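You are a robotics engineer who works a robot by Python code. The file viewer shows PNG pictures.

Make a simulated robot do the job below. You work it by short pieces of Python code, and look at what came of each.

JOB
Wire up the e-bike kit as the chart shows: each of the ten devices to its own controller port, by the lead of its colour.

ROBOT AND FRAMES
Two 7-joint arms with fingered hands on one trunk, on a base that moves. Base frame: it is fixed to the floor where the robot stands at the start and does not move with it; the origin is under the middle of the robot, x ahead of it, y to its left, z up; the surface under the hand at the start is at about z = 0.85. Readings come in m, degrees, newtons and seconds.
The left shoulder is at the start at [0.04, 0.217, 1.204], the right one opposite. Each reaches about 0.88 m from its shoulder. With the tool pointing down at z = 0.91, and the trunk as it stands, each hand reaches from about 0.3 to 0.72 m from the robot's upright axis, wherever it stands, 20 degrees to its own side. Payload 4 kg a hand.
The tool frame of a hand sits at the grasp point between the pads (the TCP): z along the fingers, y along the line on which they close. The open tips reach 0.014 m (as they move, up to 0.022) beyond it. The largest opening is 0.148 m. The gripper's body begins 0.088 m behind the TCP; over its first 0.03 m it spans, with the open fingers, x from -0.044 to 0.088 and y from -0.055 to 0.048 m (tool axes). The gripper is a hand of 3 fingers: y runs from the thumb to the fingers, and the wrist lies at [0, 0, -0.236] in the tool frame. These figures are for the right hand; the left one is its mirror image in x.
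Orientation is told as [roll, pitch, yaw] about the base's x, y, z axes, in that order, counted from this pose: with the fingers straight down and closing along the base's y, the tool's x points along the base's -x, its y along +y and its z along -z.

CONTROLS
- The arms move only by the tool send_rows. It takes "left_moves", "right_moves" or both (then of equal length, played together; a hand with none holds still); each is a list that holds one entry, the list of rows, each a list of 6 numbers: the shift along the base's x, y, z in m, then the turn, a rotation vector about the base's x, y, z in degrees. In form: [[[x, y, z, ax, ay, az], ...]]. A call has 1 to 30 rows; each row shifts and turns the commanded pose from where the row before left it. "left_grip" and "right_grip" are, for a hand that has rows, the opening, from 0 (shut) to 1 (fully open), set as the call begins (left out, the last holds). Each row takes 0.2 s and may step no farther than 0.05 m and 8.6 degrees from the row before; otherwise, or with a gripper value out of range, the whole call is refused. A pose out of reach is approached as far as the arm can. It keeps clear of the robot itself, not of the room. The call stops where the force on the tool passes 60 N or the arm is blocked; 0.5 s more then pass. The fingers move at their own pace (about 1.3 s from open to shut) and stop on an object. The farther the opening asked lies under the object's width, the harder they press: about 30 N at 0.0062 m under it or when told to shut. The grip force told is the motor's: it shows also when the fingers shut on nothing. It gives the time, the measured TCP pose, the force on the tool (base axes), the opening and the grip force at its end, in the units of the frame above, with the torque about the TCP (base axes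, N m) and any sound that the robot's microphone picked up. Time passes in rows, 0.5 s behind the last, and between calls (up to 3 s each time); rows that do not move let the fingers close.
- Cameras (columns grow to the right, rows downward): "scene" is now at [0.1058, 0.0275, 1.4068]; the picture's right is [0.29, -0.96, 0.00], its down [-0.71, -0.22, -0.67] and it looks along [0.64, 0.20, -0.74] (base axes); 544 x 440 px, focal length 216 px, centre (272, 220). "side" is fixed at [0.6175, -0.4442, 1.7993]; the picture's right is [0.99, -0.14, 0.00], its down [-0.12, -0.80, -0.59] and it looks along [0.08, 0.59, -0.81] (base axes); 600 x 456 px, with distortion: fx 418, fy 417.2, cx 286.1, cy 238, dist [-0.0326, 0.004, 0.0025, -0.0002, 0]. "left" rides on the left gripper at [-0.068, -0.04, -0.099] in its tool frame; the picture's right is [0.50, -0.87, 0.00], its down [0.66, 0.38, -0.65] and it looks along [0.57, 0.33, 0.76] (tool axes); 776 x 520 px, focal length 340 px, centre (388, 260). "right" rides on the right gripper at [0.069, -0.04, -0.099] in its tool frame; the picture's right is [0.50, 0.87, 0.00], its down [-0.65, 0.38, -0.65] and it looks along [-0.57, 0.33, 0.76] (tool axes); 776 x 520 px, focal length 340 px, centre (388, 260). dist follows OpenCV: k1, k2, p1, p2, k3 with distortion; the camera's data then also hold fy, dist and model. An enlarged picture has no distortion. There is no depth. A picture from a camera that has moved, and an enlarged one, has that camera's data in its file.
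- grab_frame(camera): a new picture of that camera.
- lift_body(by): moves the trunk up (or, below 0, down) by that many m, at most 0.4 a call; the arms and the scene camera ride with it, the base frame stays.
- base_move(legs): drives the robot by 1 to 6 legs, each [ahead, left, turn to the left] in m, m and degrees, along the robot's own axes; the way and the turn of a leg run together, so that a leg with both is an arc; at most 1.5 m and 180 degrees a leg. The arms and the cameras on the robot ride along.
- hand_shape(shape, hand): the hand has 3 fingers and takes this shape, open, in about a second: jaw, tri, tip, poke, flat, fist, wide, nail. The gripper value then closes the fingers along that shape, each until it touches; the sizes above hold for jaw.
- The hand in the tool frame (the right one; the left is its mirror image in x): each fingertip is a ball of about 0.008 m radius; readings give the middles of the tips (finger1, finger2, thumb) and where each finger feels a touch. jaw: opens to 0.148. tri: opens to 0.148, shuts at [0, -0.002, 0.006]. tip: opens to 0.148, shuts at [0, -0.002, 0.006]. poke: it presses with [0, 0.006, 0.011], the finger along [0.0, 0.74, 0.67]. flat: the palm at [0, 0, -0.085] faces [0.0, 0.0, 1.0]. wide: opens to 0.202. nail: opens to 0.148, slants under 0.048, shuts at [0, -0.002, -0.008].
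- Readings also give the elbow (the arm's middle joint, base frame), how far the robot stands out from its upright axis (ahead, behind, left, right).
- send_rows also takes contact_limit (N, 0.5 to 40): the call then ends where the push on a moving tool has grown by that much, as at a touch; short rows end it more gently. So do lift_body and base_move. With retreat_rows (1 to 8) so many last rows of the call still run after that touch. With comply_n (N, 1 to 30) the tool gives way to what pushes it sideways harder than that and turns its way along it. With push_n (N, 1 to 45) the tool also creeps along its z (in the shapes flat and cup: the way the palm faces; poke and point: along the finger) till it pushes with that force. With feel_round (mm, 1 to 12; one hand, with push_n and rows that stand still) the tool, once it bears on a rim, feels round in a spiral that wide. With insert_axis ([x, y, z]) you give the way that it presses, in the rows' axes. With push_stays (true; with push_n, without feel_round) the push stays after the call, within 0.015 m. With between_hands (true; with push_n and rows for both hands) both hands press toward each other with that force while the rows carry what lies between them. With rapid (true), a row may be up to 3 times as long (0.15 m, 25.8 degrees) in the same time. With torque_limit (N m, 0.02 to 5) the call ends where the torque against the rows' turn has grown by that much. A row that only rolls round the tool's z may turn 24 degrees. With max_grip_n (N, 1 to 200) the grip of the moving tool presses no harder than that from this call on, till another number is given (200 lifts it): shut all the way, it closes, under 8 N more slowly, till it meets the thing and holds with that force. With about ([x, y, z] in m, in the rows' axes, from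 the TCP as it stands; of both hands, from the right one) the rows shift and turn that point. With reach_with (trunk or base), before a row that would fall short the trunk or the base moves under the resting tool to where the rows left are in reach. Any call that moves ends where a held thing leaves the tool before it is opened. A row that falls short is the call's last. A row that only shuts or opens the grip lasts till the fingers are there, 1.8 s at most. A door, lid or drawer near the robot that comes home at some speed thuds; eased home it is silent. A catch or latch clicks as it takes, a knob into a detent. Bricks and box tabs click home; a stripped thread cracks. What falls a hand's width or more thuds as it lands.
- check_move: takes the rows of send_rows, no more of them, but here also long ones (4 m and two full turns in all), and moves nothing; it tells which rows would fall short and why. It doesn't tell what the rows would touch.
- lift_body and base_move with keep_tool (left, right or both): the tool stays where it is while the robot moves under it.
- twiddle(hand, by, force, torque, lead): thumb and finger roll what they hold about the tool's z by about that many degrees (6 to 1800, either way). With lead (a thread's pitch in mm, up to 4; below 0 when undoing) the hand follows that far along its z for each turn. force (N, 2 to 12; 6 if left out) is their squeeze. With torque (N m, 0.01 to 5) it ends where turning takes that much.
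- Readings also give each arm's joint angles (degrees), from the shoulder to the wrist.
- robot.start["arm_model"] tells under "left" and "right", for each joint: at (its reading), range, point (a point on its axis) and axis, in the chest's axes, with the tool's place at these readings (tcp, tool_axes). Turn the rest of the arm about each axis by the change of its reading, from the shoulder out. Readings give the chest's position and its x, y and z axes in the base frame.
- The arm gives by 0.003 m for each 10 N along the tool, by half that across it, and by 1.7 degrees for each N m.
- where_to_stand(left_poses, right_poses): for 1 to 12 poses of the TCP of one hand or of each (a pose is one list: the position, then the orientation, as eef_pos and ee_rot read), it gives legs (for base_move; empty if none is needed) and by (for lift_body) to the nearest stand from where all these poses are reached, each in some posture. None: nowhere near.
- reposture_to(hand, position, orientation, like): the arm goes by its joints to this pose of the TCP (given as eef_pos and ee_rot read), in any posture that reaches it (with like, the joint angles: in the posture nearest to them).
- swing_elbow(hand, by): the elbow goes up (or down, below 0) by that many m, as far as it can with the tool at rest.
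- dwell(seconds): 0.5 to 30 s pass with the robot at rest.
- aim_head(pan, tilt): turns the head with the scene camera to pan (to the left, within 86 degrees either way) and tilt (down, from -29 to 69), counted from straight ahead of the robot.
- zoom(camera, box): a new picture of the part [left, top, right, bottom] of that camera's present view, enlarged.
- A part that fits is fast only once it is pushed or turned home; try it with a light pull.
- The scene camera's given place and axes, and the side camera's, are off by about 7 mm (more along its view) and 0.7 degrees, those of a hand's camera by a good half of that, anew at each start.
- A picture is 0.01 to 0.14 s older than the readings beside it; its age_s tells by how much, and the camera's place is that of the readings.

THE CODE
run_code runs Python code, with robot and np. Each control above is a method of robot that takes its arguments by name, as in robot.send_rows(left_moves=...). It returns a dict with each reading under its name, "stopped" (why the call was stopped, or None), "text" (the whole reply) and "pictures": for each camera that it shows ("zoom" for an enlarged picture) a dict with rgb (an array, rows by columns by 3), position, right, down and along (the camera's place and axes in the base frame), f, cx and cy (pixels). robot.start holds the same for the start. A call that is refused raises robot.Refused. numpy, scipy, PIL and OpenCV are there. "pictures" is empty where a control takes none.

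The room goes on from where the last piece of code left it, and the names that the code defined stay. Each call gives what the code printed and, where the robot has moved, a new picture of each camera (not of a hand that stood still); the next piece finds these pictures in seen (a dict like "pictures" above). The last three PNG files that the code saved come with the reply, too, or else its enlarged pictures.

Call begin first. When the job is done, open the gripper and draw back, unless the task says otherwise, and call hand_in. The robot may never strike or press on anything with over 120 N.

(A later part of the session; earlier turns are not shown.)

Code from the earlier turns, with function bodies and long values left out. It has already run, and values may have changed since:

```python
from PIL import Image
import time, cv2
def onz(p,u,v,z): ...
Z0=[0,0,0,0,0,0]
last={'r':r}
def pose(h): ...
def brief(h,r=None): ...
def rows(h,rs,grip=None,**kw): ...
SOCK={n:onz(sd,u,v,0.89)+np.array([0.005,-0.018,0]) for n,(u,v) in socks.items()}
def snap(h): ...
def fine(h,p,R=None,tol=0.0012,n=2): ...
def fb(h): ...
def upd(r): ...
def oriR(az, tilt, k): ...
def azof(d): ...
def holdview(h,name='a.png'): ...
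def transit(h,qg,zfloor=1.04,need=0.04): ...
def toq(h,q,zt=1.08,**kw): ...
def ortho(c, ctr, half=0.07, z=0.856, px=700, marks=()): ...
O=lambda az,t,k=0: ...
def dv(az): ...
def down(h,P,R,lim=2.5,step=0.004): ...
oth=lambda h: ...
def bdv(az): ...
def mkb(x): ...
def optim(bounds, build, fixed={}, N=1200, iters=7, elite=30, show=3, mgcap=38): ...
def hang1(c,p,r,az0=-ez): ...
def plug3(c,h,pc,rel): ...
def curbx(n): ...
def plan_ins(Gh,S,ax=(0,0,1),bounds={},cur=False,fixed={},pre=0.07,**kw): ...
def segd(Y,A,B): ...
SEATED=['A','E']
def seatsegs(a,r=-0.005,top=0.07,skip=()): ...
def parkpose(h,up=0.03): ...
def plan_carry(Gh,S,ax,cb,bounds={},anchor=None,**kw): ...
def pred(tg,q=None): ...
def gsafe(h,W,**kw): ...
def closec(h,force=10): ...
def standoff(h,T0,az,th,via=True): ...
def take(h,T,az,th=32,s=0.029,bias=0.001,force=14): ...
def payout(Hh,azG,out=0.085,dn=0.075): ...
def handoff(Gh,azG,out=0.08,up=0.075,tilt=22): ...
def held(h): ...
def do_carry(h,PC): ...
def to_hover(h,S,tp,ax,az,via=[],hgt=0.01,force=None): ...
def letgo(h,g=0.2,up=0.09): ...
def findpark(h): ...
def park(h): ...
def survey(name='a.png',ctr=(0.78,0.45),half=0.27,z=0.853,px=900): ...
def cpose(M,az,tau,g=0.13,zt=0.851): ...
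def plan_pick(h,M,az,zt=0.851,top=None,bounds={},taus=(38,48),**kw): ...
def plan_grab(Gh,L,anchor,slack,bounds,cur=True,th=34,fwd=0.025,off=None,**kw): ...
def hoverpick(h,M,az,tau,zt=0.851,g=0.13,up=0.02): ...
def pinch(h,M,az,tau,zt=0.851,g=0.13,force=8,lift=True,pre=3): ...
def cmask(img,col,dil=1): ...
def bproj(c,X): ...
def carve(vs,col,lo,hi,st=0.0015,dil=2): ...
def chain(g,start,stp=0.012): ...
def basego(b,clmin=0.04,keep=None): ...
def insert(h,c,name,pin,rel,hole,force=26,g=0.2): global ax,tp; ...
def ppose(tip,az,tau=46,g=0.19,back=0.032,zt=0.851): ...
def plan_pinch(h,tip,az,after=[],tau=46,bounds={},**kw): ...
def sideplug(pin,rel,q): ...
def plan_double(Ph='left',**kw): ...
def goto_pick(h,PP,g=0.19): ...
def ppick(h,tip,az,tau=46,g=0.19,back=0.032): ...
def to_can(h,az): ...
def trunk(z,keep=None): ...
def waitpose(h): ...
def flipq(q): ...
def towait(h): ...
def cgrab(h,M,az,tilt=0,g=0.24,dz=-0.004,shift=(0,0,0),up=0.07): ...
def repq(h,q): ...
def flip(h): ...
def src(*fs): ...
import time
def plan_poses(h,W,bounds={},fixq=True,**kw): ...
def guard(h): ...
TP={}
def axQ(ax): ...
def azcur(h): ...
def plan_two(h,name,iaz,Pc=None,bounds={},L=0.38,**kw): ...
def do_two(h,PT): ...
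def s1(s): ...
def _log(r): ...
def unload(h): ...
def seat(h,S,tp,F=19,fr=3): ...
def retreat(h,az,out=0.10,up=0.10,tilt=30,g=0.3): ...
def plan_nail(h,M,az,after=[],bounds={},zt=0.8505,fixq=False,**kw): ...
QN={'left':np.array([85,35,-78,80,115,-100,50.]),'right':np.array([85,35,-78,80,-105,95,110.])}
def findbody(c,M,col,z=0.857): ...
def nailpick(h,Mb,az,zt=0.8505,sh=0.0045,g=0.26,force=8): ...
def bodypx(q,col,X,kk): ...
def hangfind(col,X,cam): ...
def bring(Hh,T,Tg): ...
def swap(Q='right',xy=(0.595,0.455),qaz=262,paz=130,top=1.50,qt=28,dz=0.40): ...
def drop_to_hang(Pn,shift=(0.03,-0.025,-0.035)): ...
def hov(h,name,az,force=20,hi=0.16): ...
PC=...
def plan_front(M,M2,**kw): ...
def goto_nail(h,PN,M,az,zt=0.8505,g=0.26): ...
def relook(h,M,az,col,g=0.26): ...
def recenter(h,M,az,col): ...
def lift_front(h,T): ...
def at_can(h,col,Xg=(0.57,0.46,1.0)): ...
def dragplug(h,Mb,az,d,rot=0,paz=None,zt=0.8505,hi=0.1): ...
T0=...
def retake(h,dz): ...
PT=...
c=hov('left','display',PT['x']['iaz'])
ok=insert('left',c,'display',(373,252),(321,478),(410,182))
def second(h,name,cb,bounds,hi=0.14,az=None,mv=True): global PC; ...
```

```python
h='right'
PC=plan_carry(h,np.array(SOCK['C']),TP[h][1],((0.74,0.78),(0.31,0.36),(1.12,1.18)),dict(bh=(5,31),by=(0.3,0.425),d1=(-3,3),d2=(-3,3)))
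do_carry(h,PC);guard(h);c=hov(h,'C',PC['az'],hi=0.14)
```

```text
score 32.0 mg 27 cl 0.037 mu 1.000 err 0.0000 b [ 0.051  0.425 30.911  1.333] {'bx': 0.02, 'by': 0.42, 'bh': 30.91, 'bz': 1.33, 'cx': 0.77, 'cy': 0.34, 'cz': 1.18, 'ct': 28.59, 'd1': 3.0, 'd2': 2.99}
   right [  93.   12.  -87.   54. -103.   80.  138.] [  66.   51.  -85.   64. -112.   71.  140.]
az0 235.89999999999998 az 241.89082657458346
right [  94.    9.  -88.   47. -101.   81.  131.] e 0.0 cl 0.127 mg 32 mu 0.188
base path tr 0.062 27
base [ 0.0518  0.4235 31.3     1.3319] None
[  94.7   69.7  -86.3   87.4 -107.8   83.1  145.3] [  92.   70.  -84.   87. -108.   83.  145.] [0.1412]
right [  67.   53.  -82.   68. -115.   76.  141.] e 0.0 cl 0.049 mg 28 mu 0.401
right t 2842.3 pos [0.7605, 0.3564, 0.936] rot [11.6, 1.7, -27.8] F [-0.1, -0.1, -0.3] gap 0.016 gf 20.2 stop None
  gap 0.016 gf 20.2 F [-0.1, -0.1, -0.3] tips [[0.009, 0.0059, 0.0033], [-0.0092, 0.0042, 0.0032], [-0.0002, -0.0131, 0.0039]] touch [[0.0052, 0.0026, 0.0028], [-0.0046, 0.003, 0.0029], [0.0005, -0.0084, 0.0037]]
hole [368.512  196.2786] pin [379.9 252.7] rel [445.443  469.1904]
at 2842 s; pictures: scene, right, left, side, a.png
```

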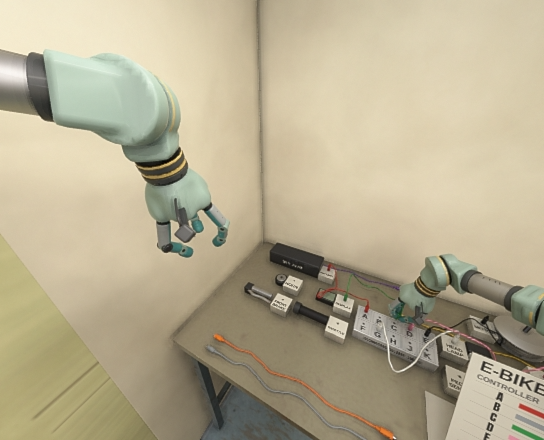

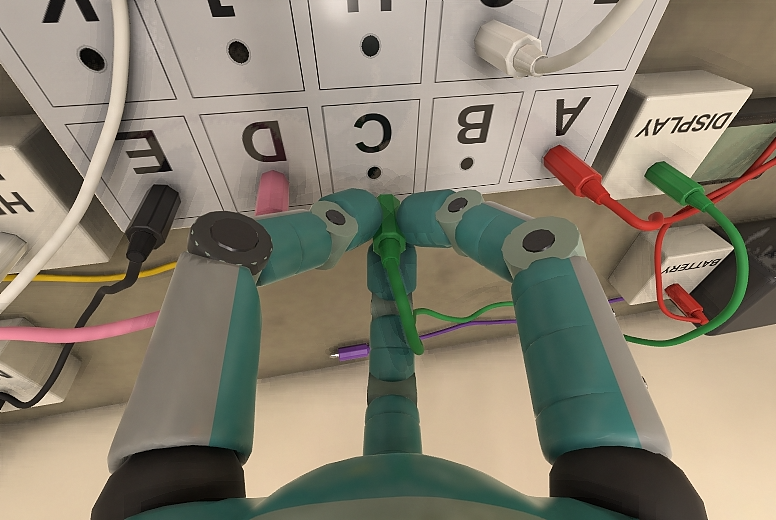

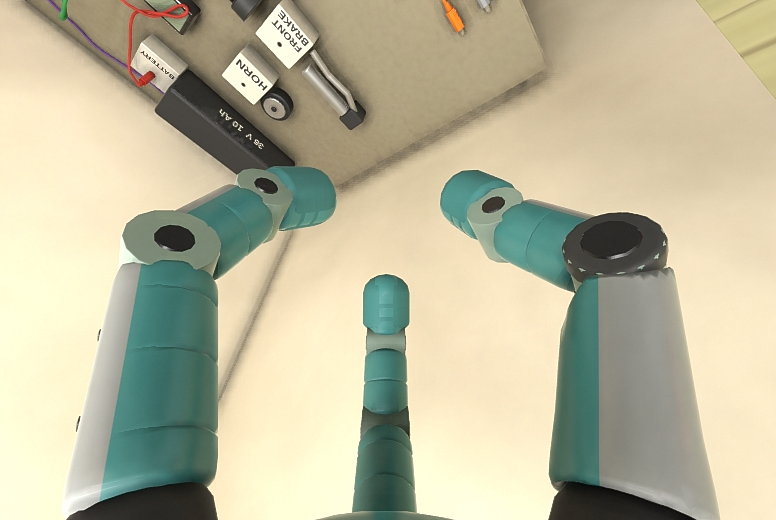

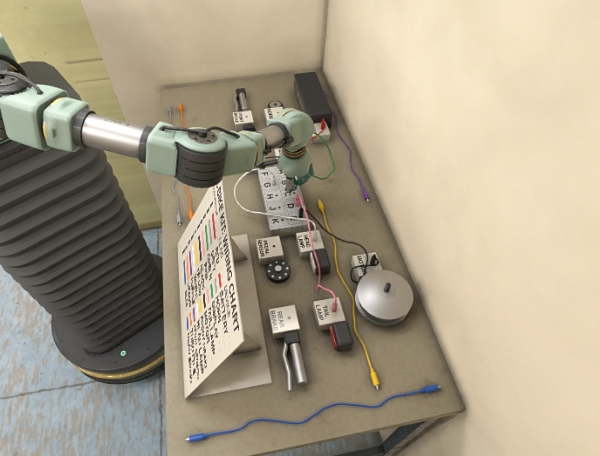

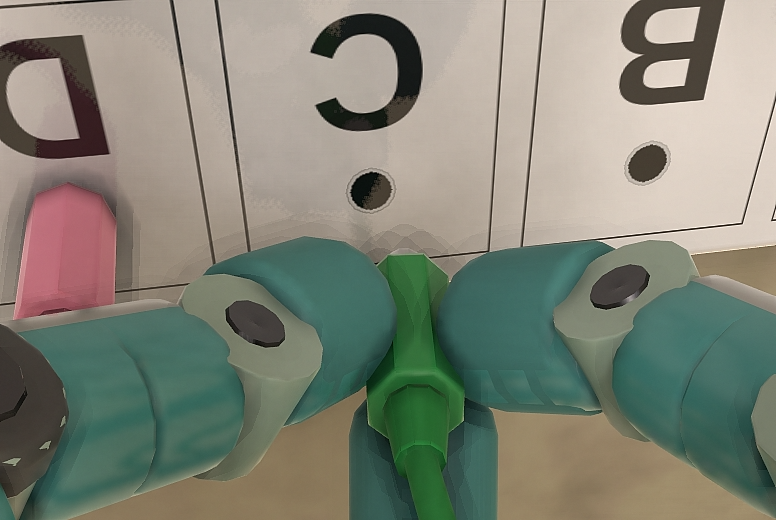

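```python
h='right'; upd(robot.dwell(seconds=0.5)); print(last['r']['time_s'], SEATED, pose(h)[0]-c['P']); fb(h)
if 'C' not in SEATED and held(h) and np.linalg.norm(pose(h)[0]-c['P'])<0.003:
    ok=insert('right',c,'C',(405,264),(421,460),(371,190))
    if ok: retreat('right',240,0.05,0.17,tilt=20)
```

```text
2842.8 ['A', 'E', 'motor', 'battery', 'G', 'head', 'D', 'tail', 'display'] [-0.001   0.0005 -0.0001]
  gap 0.016 gf 19.8 F [-0.2, 0.1, -0.1] tips [[0.009, 0.0059, 0.0033], [-0.0092, 0.0042, 0.0032], [-0.0002, -0.0131, 0.0039]] touch [[0.0052, 0.0028, 0.0023], [-0.0039, 0.0033, 0.0036], [-0.0001, -0.0084, 0.0048]]
tp [-0.0006 -0.0017  0.0346] ax [-0.0323 -0.0313  0.999 ] theta 2.6 grip from tip 0.0311 [0.  0.  0.1 0. ]
hole px [371 190] vs map [-0.0011  0.0004  0.    ] tip-hole [0.0053 0.0035 0.0105] tilt [-8.5  4.7  0. ]
stop stopped in row 13 (right hand): the force on the tool changed by as mu tip rel [-0.0013  0.0013 -0.0056] F [1.4, 0.22, -0.03]
  gap 0.0157 gf 26.6 F [0.4, 0.6, -0.5] tips [[0.009, 0.0059, 0.0033], [-0.0079, 0.0051, 0.003], [0.0008, -0.0117, 0.0041]] touch [[0.0051, 0.0026, 0.0028], [-0.0046, 0.0029, 0.0034], [-0.0005, -0.0082, 0.0038]]
   HEARD snap
push 19 tip rel [-0.0004 -0.0005 -0.0146] [0.5, -2.0, 15.9]
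  gap 0.0159 gf 26.2 F [2.5, -2.0, 1.0] tips [[0.0079, 0.0061, 0.0029], [-0.0087, 0.0055, 0.0035], [-0.0003, -0.0132, 0.0042]] touch [[0.0039, 0.0029, 0.0032], [-0.0044, 0.0028, 0.003], [0.0001, -0.0076, 0.0038]]
right t 2858.9 pos [0.7585, 0.358, 1.0023] rot [2.0, 1.8, -28.2] F [-0.1, -0.3, 0.0] gap 0.0305 gf 0.1 stop None
C SEATED
right [  92.   71.  -82.   92. -116.   97.  143.] e 0.0 cl 0.096 mg 29 mu 0.391
right t 2866.6 pos [0.7337, 0.3134, 1.1719] rot [20.2, 0.1, -29.6] F [-0.2, 0.4, -1.1] gap 0.0449 gf 0.0 stop None
at 2867 s; pictures: scene, right, side
```

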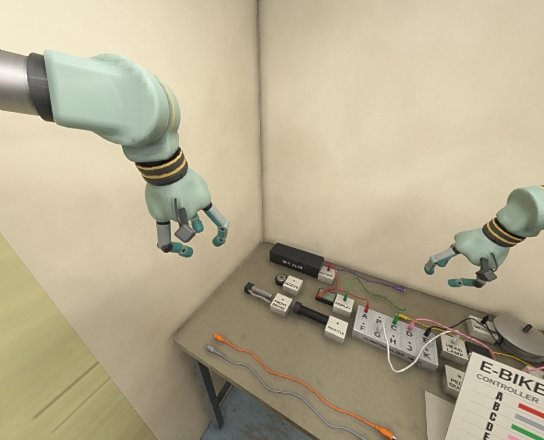

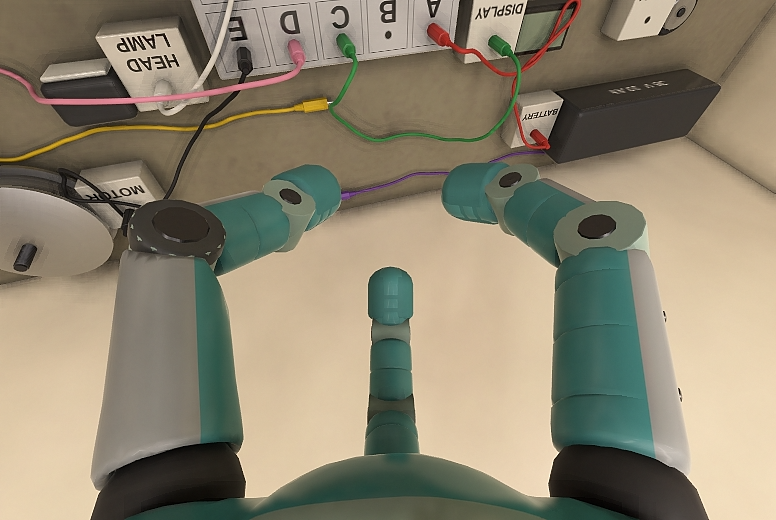

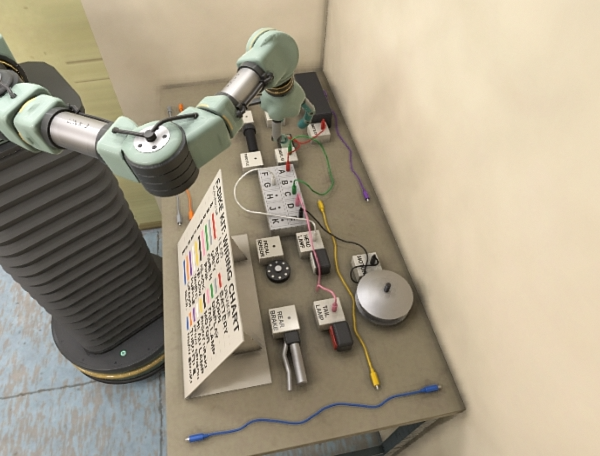

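```python
QR0=np.array([88,43,-80,107,-104,81,141.])
def gpb(Xg,az,th=33):
    R=oriR(az,th,0);return Xg+[0,0,0.029]-R[:,:,2]*0.006,R
def plan_full(Pn,M,naz,bounds,pre=[],full=True,q0=None,**kw):
    Q=oth(Pn);z=0.8505;M=np.r_[M[:2],z];Rn=O(naz,0);ey=np.array([0,1. if Pn=='left' else -1,0])
    def build(x):
        b=mkb(x);n=len(b);H=np.c_[x['hx'],x['hy'],x['hz']];up_=bdv(x['paz']);uq=bdv(x['qaz']);top=H+[0,0,0.51]
        GQ=gpb(H,x['qaz']);GP=gpb(H+[0,0,0.025],x['paz']);so=lambda G_,u:(G_[0]-G_[1][:,:,2]*0.06+u*0.012,G_[1])
        wait=(GQ[0]-GQ[1][:,:,2]*0.07+uq*0.10+[0,0,0.10],GQ[1]);RP=oriR(x['paz'],38,0);RQ=oriR(x['qaz'],28,0)
        st=[dict(b=b,allow=0.02*(p[2]<0.93),**{Pn:(np.array(p,float),R_)}) for p,R_ in pre+[(M+[0,0,0.15],Rn),(M,Rn)]];st[0][Q]=wait
        st+=[dict(b=b,**{Pn:(M+[0,0,0.2],Rn)}),dict(b=b,**{Pn:((M+[0,0,0.2]+top)/2,oriR((naz+x['paz'])/2,20,0))}),dict(b=b,**{Pn:(top+ey*0.03,RP),Q:so(GQ,uq)}),dict(b=b,**{Q:GQ})]
        if full:
            Z=lambda v:np.array([0,0,v])
            for a,c_ in [(ey*0.11+Z(0.43),-ey*0.03+Z(0.12)),(ey*0.16+Z(0.29),-ey*0.09+Z(0.26)),(ey*0.11+Z(0.17),-ey*0.07+Z(0.41)),(up_*0.05+Z(0.11),uq*0.02+Z(0.51))]:
                st.append(dict(b=b,**{Pn:(H+a,RP),Q:(H+c_,RQ)}))
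            st.append(dict(b=b,**{Pn:GP}))
        return st,-0.01*np.abs(b[:,2])
    bd=dict(bx=(0,0.2),by=(0.25,0.6),bh=(-45,45),bz=(1.32,1.333),hz=(0.98,1.0));bd.update(bounds)
    return optim(bd,build,fixed=q0 or {'left':QN['left'],'right':QR0},**dict(dict(N=600,iters=7),**kw))
t0=time.time();R_=O(180,0)
PF=plan_full('left',(0.51,0.845),180,dict(hx=(0.45,0.62),hy=(0.44,0.62),qaz=(240,275),paz=(120,150),bh=(-25,15)),pre=[((0.43,0.85,0.95),R_),((0.43,0.85,0.875),R_)]);print(time.time()-t0)
```

```text
score 36.1 mg 29 cl 0.045 mu 0.167 err 0.0000 b [ 0.034  0.343 15.     1.328] {'bx': 0.04, 'by': 0.34, 'bh': 15.0, 'bz': 1.33, 'hz': 0.99, 'hx': 0.59, 'hy': 0.47, 'qaz': 268.81, 'paz': 146.5}
   left [ 67.  55. -81.  84. 107. -95.  43.] [ 67.  22. -72.  99.  81. -84.  48.]
   right [  88.   50.  -79.  102. -100.   83.  133.] [127.  12. -89.  43. -95. 122. 107.]
9.402924299240112
at 2867 s; pictures: none, as the robot has not moved
```

```python
def setup(Pn,PF):
    global CUR
    Q=oth(Pn);s=PF['steps'];x=PF['x'];CUR=dict(H=np.array([x['hx'],x['hy'],x['hz']]),qaz=x['qaz'],paz=x['paz'],Pn=Pn,Q=Q,b=s[0]['b'])
    trunk(1.333);basego(s[0]['b']);transit(Q,s[0]['q'+Q])
    if last['r'][Q+'_shape']!='jaw': upd(robot.hand_shape(shape='jaw',hand=Q))
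    rows(Q,[Z0]*3,grip=0.42)
    if last['r'][Pn+'_shape']!='nail': upd(robot.hand_shape(shape='nail',hand=Pn))
    rows(Pn,[Z0]*3,grip=0.26);toq(Pn,s[0]['q'+Pn])
def findbody(c,M,col,z=0.857):
    px=400;half=0.04;im=ortho(c,M[:2],half,z,px);m=cmask(im,col,0)
    if col in('blue','purple'): m[:,:50]=0;m[-28:]=0
    m=cv2.morphologyEx(m,cv2.MORPH_CLOSE,np.ones((5,5),np.uint8));k=cv2.getStructuringElement(cv2.MORPH_ELLIPSE,(53,53));b=cv2.morphologyEx(m,cv2.MORPH_OPEN,k)
    v,u=np.nonzero(b);sm=cv2.resize(c['rgb'],(597,400),interpolation=cv2.INTER_AREA)
    if len(u)<6000: Image.fromarray(np.hstack([im,sm])).save('a.png');raise Exception('no body')
    X=np.c_[M[0]+half-v*2*half/px,M[1]+half-u*2*half/px];C_=X.mean(0);w,V=np.linalg.eigh(np.cov((X-C_).T));a=V[:,1];s=(X-C_)@a;t=(X-C_)@V[:,0]
    print('body',C_,'axis az',round(azof(np.r_[a,0])%180,1),'len',np.ptp(s).round(4),'wid',np.ptp(t).round(4))
    cv2.drawContours(im,cv2.findContours(b,cv2.RETR_EXTERNAL,cv2.CHAIN_APPROX_NONE)[0],-1,(0,255,255),1);Image.fromarray(np.hstack([im,sm])).save('a.png');return C_,azof(np.r_[a,0])%180
h='left';setup(h,PF)
M=np.array([0.428,0.852]);gsafe(h,[(np.r_[M,1.0],O(180,0))],step=0.02);Mb,aa=recenter(h,M,180,'orange')
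assert np.linalg.norm(Mb-M)<0.015 and abs(aa-90)<15
P,R=pose(h);gsafe(h,[(P+[0,0,0.06],R)],step=0.015)
dragplug(h,Mb+[0,0.001],aa+90,-dv(aa+90)[:2]*0.075)
M=Mb-dv(aa+90)[:2]*0.068;Mb,aa=relook(h,M,170,'orange')
```

```text
base path tr 0.063 99
base [ 0.034   0.3432 15.5     1.3315] None
transit score 0.067 [[88.0, 50.0, -79.0, 102.0, -100.0, 83.0, 133.0]]
transit score 0.032 [[85.0, 58.0, -86.0, 90.0, 123.0, -110.0, 52.0]]
left [  77.   56.  -86.   88.  114. -100.   47.] e 0.0 cl 0.033 mg 45 mu 0.44
left [ 61.  51. -80.  77. 101. -88.  37.] e 0.0 cl 0.043 mg 55 mu 0.442
body [0.4263 0.8559] axis az 92.3 len 0.0355 wid 0.0138
left [ 68.  54. -82.  84. 107. -95.  43.] e 0.0 cl 0.045 mg 57 mu 0.44
left [ 73.  56. -85.  85. 110. -96.  45.] e 0.0 cl 0.04 mg 54 mu 0.447
left [ 60.  50. -81.  75. 100. -86.  37.] e 0.0 cl 0.048 mg 59 mu 0.447
touch dz [ 0.0014  0.     -0.0008]
  gap 0.0031 gf 0.1 F [0.6, -0.2, 2.1] tips [[-0.0074, 0.0044, 0.006], [0.0084, 0.0045, 0.0063], [0.0, -0.0093, 0.0061]] touch [[-0.0094, -0.0002, 0.0153], None, None]
left t 2908.8 pos [0.5034, 0.8601, 0.8655] rot [-0.2, 0.1, -87.4] F [0.3, -0.8, -0.2] gap 0.0016 gf 0.1 stop None
left [ 70.  41. -77.  61. 108. -99.  36.] e 0.0 cl 0.091 mg 43 mu 0.436
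left [ 63.  39. -75.  57. 102. -91.  18.] e 0.0 cl 0.093 mg 45 mu 0.437
Traceback (most recent call last):
  File "code281", line 23, in <module>
    M=Mb-dv(aa+90)[:2]*0.068;Mb,aa=relook(h,M,170,'orange')
                                   ~~~~~~^^^^^^^^^^^^^^^^^^
  File "code257", line 11, in relook
    gsafe(h,[(np.r_[M[:2],0.8955],R)],step=0.012,contact_limit=2.5);c=zsnap(h,np.r_[M[:2],0.857],130,None);return findbody(c,M,col)
                                                                                                                  ~~~~~~~~^^^^^^^^^
  File "code281", line 14, in findbody
    if len(u)<6000: Image.fromarray(np.hstack([im,sm])).save('a.png');raise Exception('no body')
                                                                      ^^^^^^^^^^^^^^^^^^^^^^^^^^
Exception: no body
at 2918 s; pictures: scene, right, left, side, a.png
```

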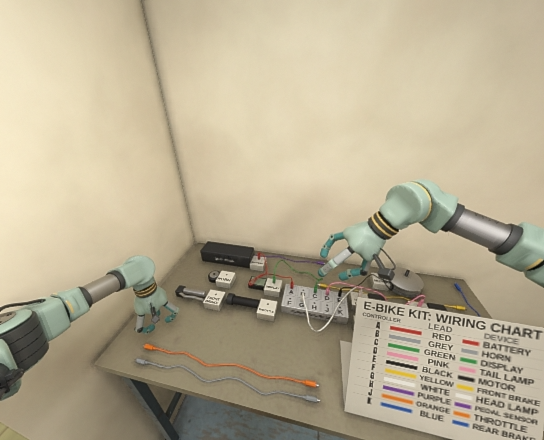

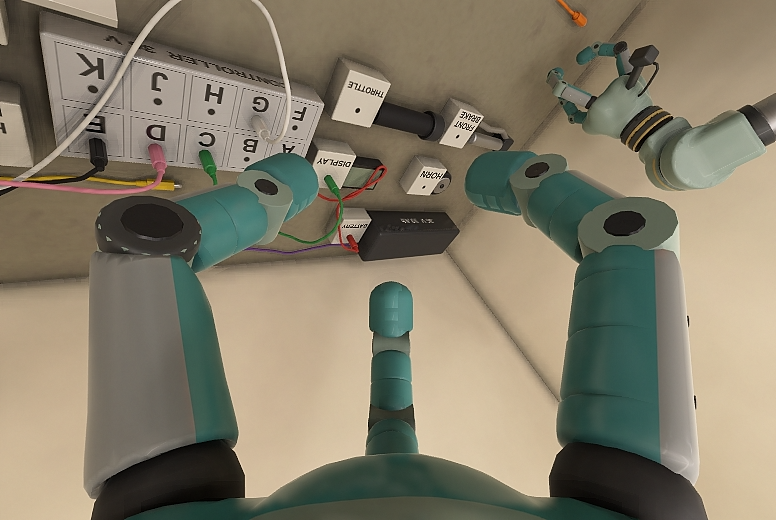

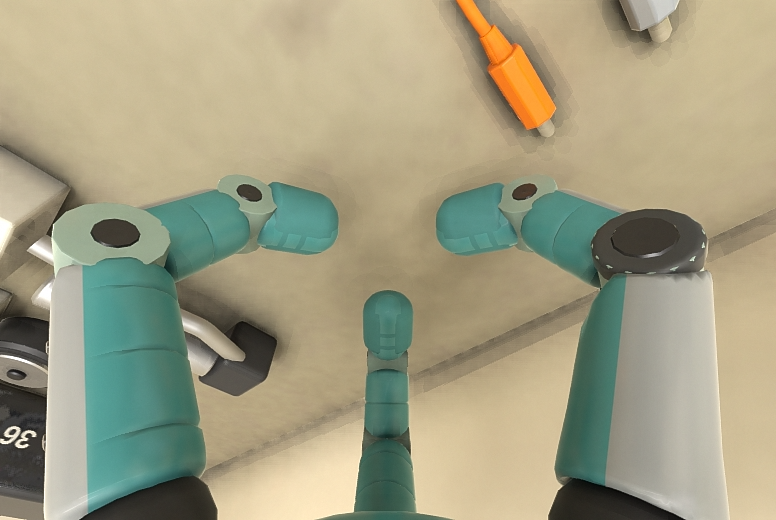

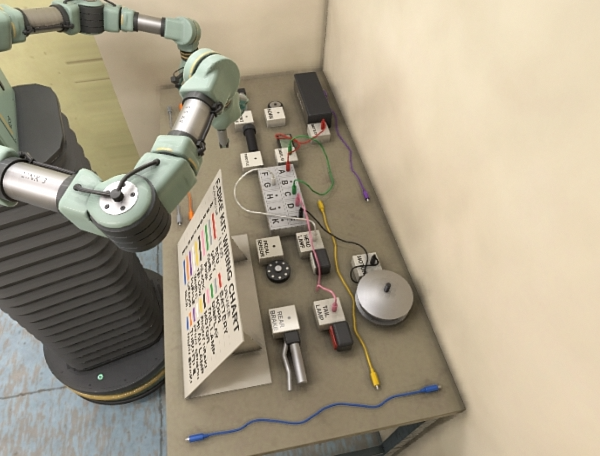

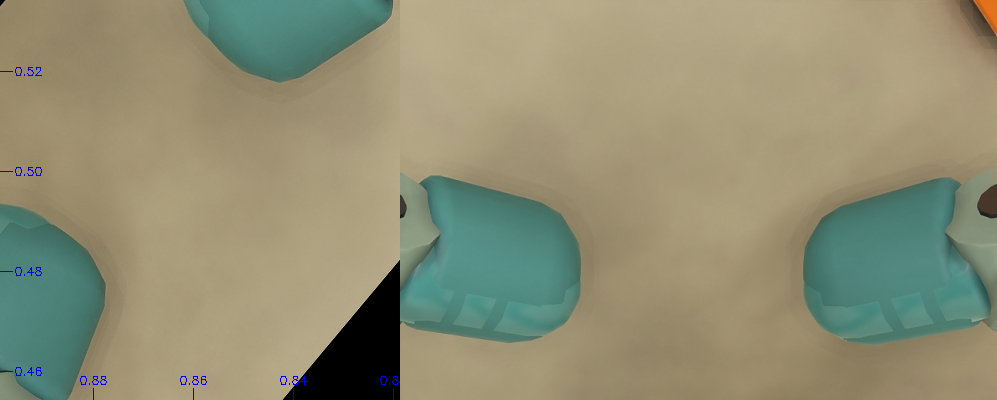

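```python
c=snap(h);Mo=onz(c,522,88,0.857);Mg=onz(c,645,0,0.857);ao=azof(onz(c,546,129,0.857)-onz(c,490,32,0.857));print(Mo,Mg,ao,onz(c,660,32,0.857))
def pushplug(h,Mb,paz,dist,az=None,zt=0.8505,gap=0.024):
    # push toward azimuth paz with the two closed fingers leading (thumb behind)
    az=(paz+180)%360 if az is None else az;R=O(az,0)
    P,R0_=pose(h)
    if P[2]<0.95: gsafe(h,[(np.r_[P[:2],0.96],R0_)],step=0.015)
    if last['r'][h+'_shape']!='jaw': upd(robot.hand_shape(shape='jaw',hand=h))
    rows(h,[Z0]*6,grip=0.02,max_grip_n=5);Pc=np.r_[Mb[:2],zt+0.016]-dv(paz)*gap
    gsafe(h,[(Pc+[0,0,0.08],R),(Pc+[0,0,0.03],R)],step=0.015,astep=6);fine(h,Pc+[0,0,0.03],R);st=down(h,Pc,R,lim=3)
    if pose(h)[0][2]>Pc[2]+0.004: raise Exception('landed high')
    gsafe(h,[(Pc+dv(paz)*(dist+gap-0.018),R)],step=0.005,contact_limit=4);brief(h);P,R=pose(h);gsafe(h,[(P-dv(paz)*0.006,R),(P+[0,0,0.09],R)],step=0.012)
pushplug(h,Mo,ao-90,0.055)
M=Mo[:2]+dv(ao-90)[:2]*0.05;Mb,aa=relook(h,M,170,'orange')
```

```text
[0.4281 0.856  0.857 ] [0.3862 0.8572 0.857 ] 91.45888224305479 [0.3846 0.8698 0.857 ]
left [ 69.  43. -77.  65. 108. -99.  25.] e 0.0 cl 0.083 mg 49 mu 0.436
left [ 59.  55. -78.  83. 100. -88.  40.] e 0.0 cl 0.036 mg 56 mu 0.441
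left [ 60.  43. -77.  62.  99. -86.  31.] e 0.0 cl 0.069 mg 50 mu 0.447
left t 2935.2 pos [0.4655, 0.8576, 0.8648] rot [-0.2, 0.1, -88.2] F [-0.1, 1.2, -0.5] gap 0.0032 gf 0.0 stop None
left [ 67.  48. -77.  73. 107. -99.  41.] e 0.0 cl 0.066 mg 52 mu 0.439
left [ 62.  42. -76.  63. 101. -91.  21.] e 0.0 cl 0.075 mg 51 mu 0.439
body [0.4837 0.8535] axis az 76.8 len 0.035 wid 0.0136
at 2945 s; pictures: scene, left, side, a.png
```

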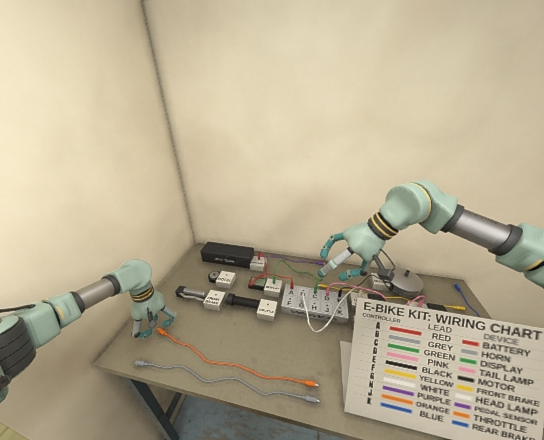

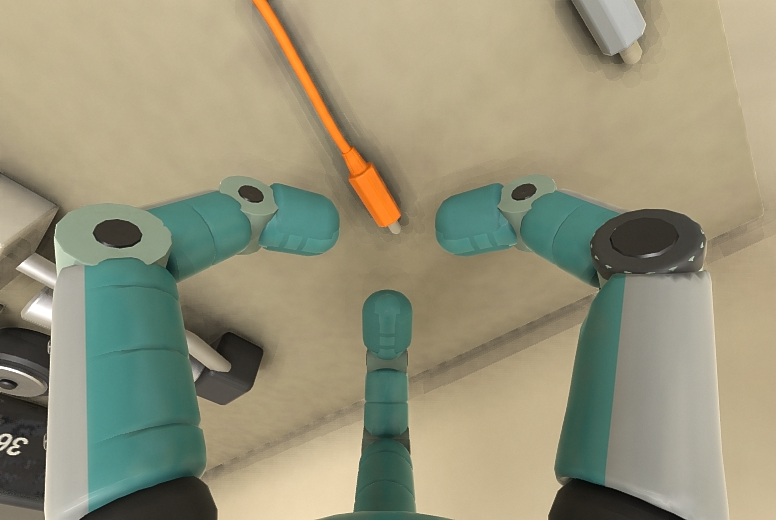

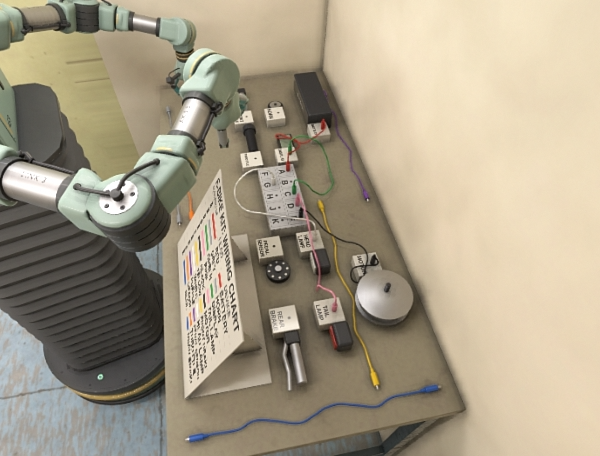

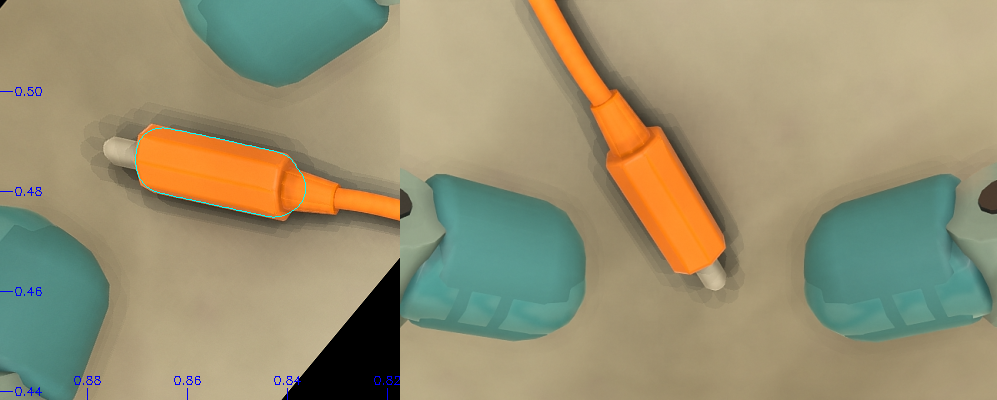

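```python
def quick_up(Pn,col,W,off,find=None):
    global T0
    Q=oth(Pn);H=CUR['H'];t0=last['r']['time_s']
    gsafe(Pn,W+[(H+np.array(off)+[0,0,0.51],O(CUR['paz'],38))],step=0.018,astep=5);fb(Pn);guard(Pn);upd(robot.dwell(seconds=1.0))
    T0=(find or hangfind)(col,H+[0,0,0.02],Q);T0=bring(Pn,T0,H);guard(Pn)
    c=standoff(Q,T0,CUR['qaz'],33,via=False);fb(Pn);print('took',last['r']['time_s']-t0);return c
ok=nailpick(h,Mb+dv(aa)[:2]*0.001,aa+90,force=8);guard(h);os.replace('a.png','c.png') if 'os' in globals() else None
c=quick_up(h,'orange',[(np.array([0.50,0.80,1.05]),O(165,5)),(np.array([0.54,0.69,1.25]),O(158,20)),(np.array([0.59,0.58,1.43]),O(150,32))],(0.035,0.04,0))
```

```text
left [ 63.  40. -77.  59. 101. -89.  16.] e 0.0 cl 0.099 mg 47 mu 0.437
left t 2950.4 pos [0.4875, 0.8529, 0.8519] rot [-0.1, -0.3, -103.1] F [-1.1, 0.1, 0.5] gap 0.0391 gf 0.0 stop None
left t 2951.7 pos [0.4879, 0.8528, 0.8494] rot [-0.1, -0.2, -103.1] F [0.5, 0.8, 5.0] gap 0.0387 gf 0.1 stop None
  gap 0.0168 gf 4.9 F [0.0, -0.7, 0.9] tips [[-0.0111, 0.0082, -0.009], [0.0106, 0.0067, -0.0097], [-0.0005, -0.0181, -0.0087]] touch [[-0.0115, 0.001, -0.0093], [0.0113, 0.0006, -0.0088], [-0.0003, -0.0134, -0.0055]]
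  gap 0.014 gf 8.3 F [-0.5, -0.5, 0.4] tips [[-0.0094, 0.0072, -0.0118], [0.0081, 0.0069, -0.0098], [-0.001, -0.017, -0.0076]] touch [[-0.0078, -0.0001, -0.0068], [0.0062, 0.0006, -0.0095], [-0.0002, -0.0124, -0.0071]]
left [ 115.   11.  -61.   55.  130. -114.   40.] e 0.0 cl 0.065 mg 30 mu 0.221
  gap 0.0134 gf 8.4 F [-0.4, 0.3, -0.9] tips [[-0.008, 0.0069, -0.0108], [0.0072, 0.0067, -0.0107], [-0.001, -0.017, -0.0076]] touch [[-0.0068, 0.0012, -0.0067], [0.0071, 0.001, -0.0089], [-0.0005, -0.0117, -0.0081]]
hang [0.5731 0.486  1.0003] [0.0023, 0.0023]
left [ 115.    8.  -63.   52.  127. -110.   37.] e 0.0 cl 0.148 mg 31 mu 0.201
right [  75.   37.  -78.   96. -112.   73.  142.] e 0.0 cl 0.046 mg 30 mu 0.199
  gap 0.0129 gf 7.9 F [0.1, -1.0, 0.0] tips [[-0.0076, 0.0067, -0.0103], [0.0072, 0.0067, -0.0107], [-0.001, -0.017, -0.0076]] touch [[-0.0069, 0.001, -0.0071], [0.0056, 0.0008, -0.0079], [0.0004, -0.0124, -0.0078]]
took 20.800000000000182
at 2976 s; pictures: scene, right, left, side, a.png
```

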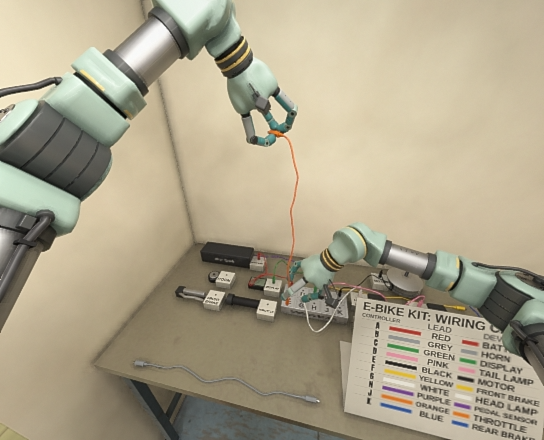

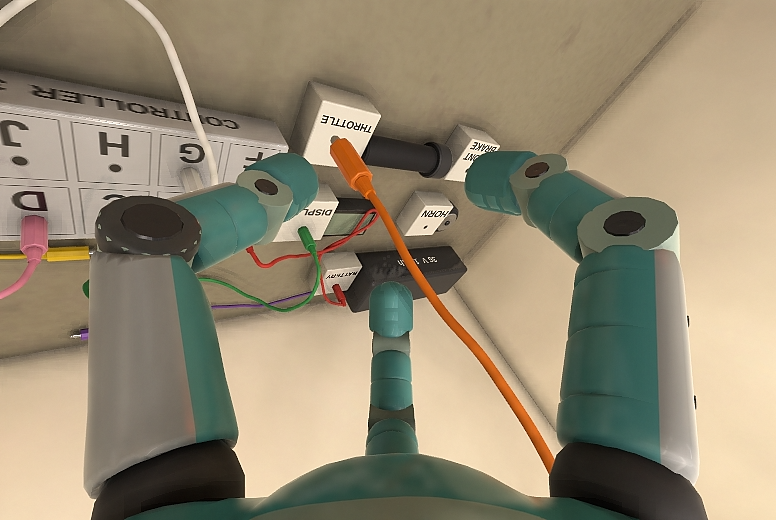

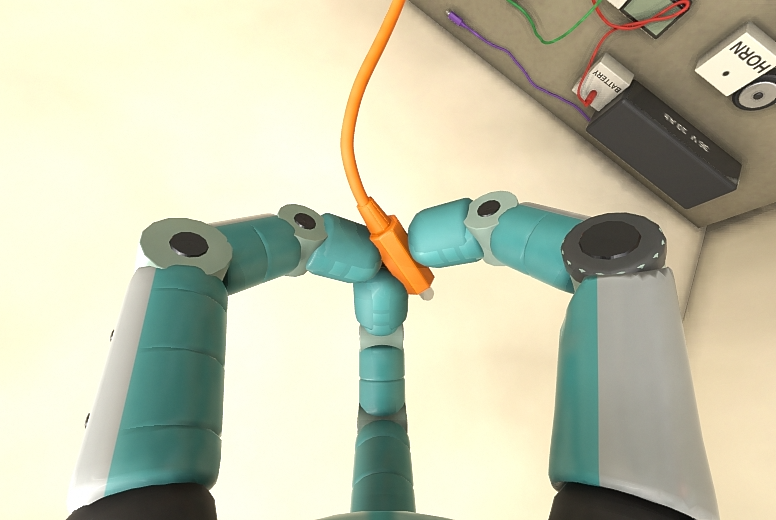

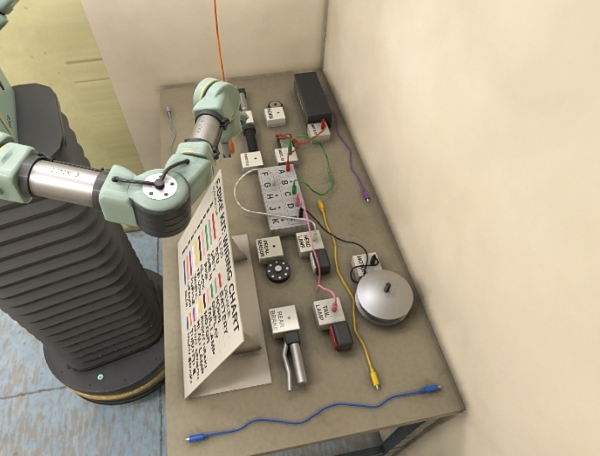

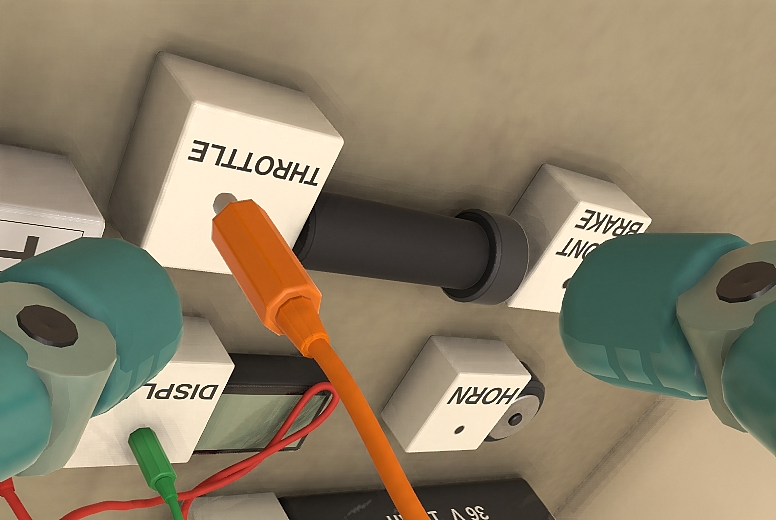

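```python
def take_swap(c,pin,rel,col,dz=0.40,shift=None,find=None):
    global cQ,T0
    Q,Pn,H=CUR['Q'],CUR['Pn'],CUR['H'];T,a=hang1(c,pin,rel);print(T-T0)
    take(Q,T,CUR['qaz'],33,s=0.0285);guard(Q)
    r=swap(Q,xy=H[:2]-[0,0.01*(1 if Q=='right' else -1)],qaz=CUR['qaz'],paz=CUR['paz']-6*(1 if Q=='right' else -1),top=H[2]+0.51,dz=dz)
    if r['stopped']: raise Exception(r['stopped'])
    drop_to_hang(Pn,shift if shift is not None else -dv(CUR['paz'])*0.038+[0,0,-0.035]);cQ=holdview(Q,'c.png')
    T0=(find or hangfind)(col,H+[0,0,0.03]-dv(CUR['paz'])*0.02,Pn)
    return standoff(Pn,T0,CUR['paz'],33,via=False)
c=take_swap(c,(226,205),(314,346),'orange')
```

```text
1view [0.5998 0.4443 0.9819] [-0.0198  0.0154 -0.9997]
[ 0.011  -0.023  -0.0066]
right [  70.   32.  -79.   88. -114.   69.  139.] e 0.0 cl 0.034 mg 33 mu 0.227
  gap 0.0125 gf 14.4 F [-0.6, 1.3, -0.8] tips [[0.0109, 0.0067, 0.0051], [-0.0112, 0.0062, 0.0056], [0.0, -0.0111, 0.0051]] touch [[0.0059, 0.0042, 0.0041], [-0.006, 0.0047, 0.0035], [-0.0002, -0.0064, 0.0061]]
swap cl,mg,mu [ 0.085 30.343  0.168]
  gap 0.0111 gf 8.0 F [0.1, 0.3, 0.0] tips [[-0.007, 0.0075, -0.0103], [0.0069, 0.0077, -0.0099], [-0.001, -0.017, -0.0076]] touch [[-0.0051, 0.0014, -0.0066], [0.0058, 0.0009, -0.0067], [-0.0004, -0.0108, -0.0064]]
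  gap 0.0119 gf 14.0 F [-1.4, -0.2, -0.9] tips [[0.0112, 0.0051, 0.0048], [-0.0112, 0.0062, 0.0056], [0.0, -0.0111, 0.0051]] touch [[0.0056, 0.0046, 0.004], [-0.0057, 0.0035, 0.0035], [0.0001, -0.0061, 0.0064]]
  gap 0.052 gf 0.1 F [0.5, -0.2, -0.3] tips [[-0.0298, 0.0176, -0.0045], [0.0305, 0.0173, -0.0054], [0.0005, -0.0349, -0.0045]] touch None
right [124.  18. -92.  48. -93. 117. 107.] e 0.0 cl 0.149 mg 36 mu 0.199
hang [0.5823 0.4451 1.0285] [0.0028, 0.0028]
left [ 75.  26. -74. 112.  89. -90.  60.] e 0.0 cl 0.141 mg 32 mu 0.172
at 3026 s; pictures: scene, right, left, side, c.png, a.png
```

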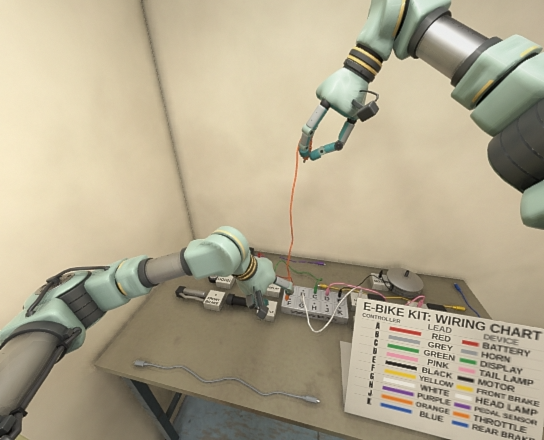

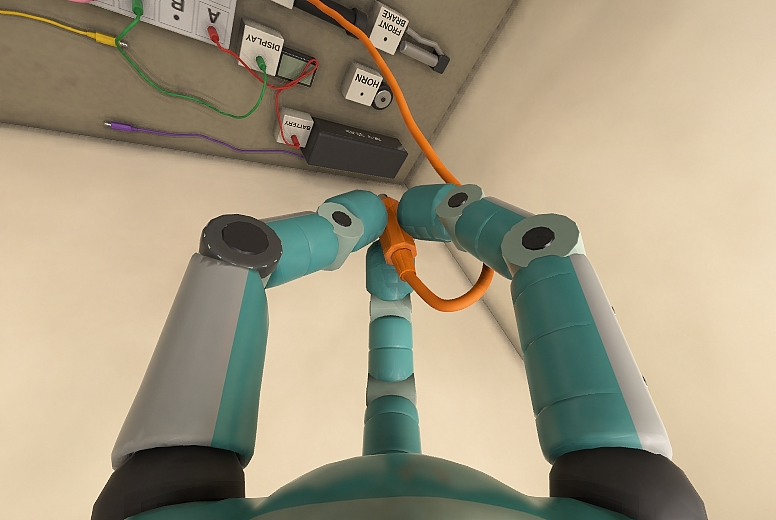

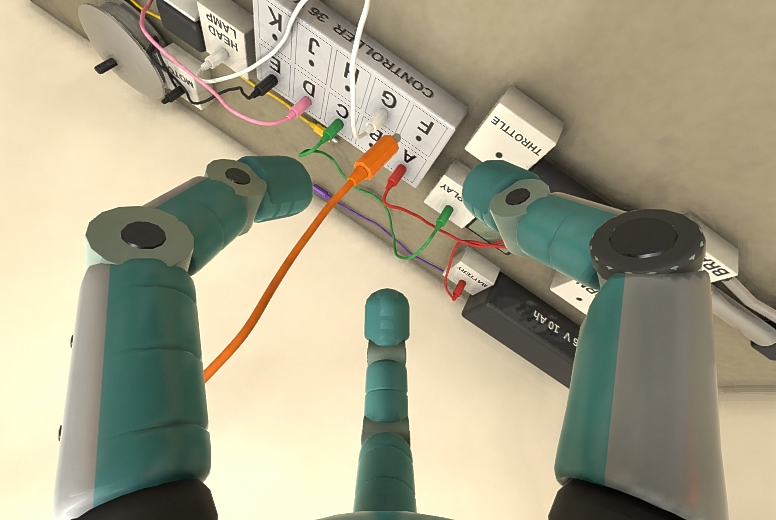

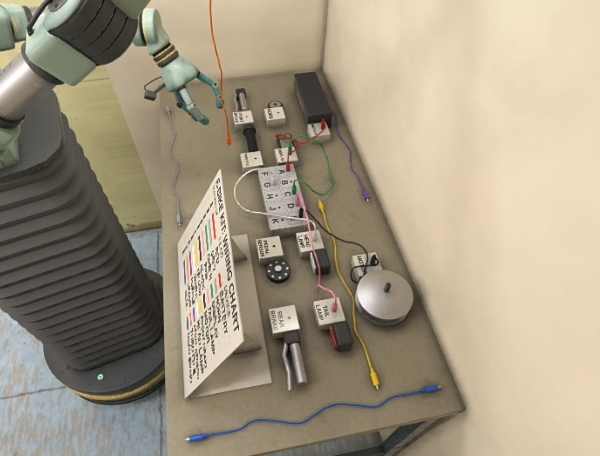

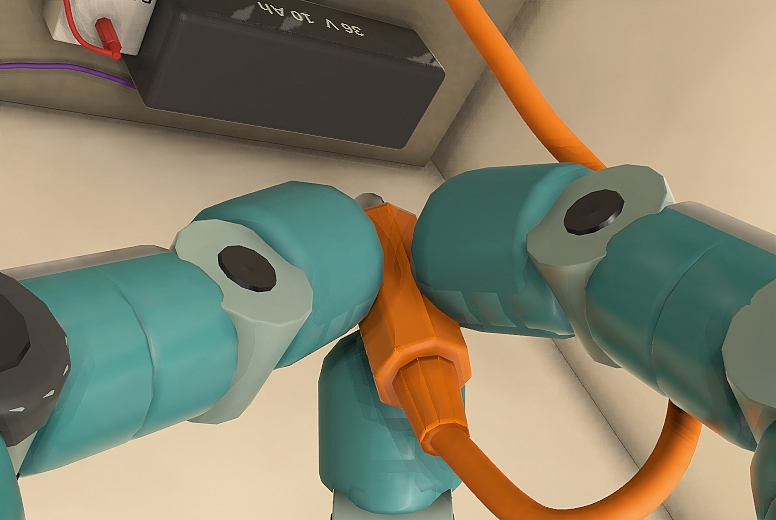

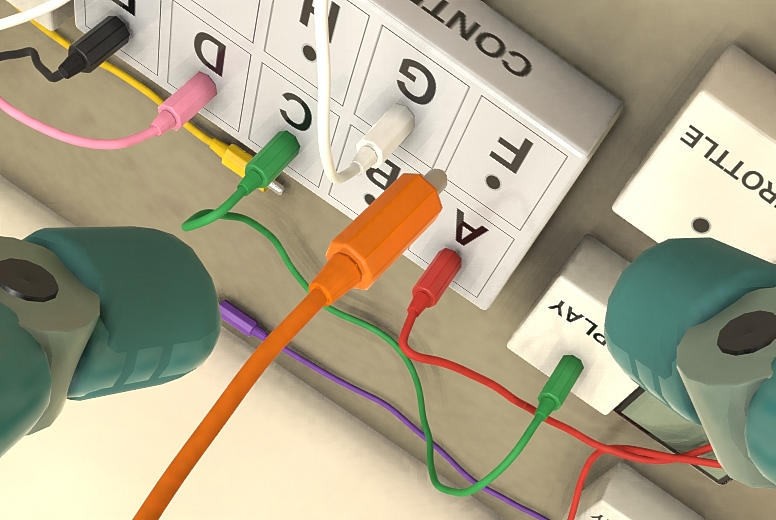

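```python
TP['right']=plug3(cQ,'right',(371,206),(443,438))
def take2(c,pin,rel,bias=-0.0115):
    Pn=CUR['Pn'];T,a=hang1(c,pin,rel);z=0.65*(T0[2]+bias)+0.35*T[2];T2=onz(c,*pin,z+0.00275)-[0,0,0.00275];print(T-T0,T2-T)
    c=take(Pn,T2,CUR['paz'],33,s=0.029);guard('left');guard('right');return c
c=take2(c,(436,180),(320,293))
```

```text
tp [ 0.0007 -0.0041  0.0308] ax [-0.0013 -0.2222  0.975 ] theta 12.8 grip from tip 0.0268 [0.  0.9 0.9 0.2]
1view [0.5877 0.4415 1.0193] [ 0.0195  0.0876 -0.996 ]
[ 0.0054 -0.0037 -0.0092] [ 0.0015 -0.0004 -0.0015]
left [ 68.  18. -74.  98.  80. -84.  51.] e 0.0 cl 0.138 mg 39 mu 0.172
  gap 0.0162 gf 14.0 F [-0.1, 0.1, 0.0] tips [[-0.0108, 0.006, 0.0037], [0.0113, 0.0065, 0.0041], [-0.0008, -0.0111, 0.0047]] touch [[-0.0059, 0.0046, 0.0025], [0.006, 0.004, 0.0043], [-0.0001, -0.0061, 0.0066]]
at 3040 s; pictures: scene, left, side, a.png
```

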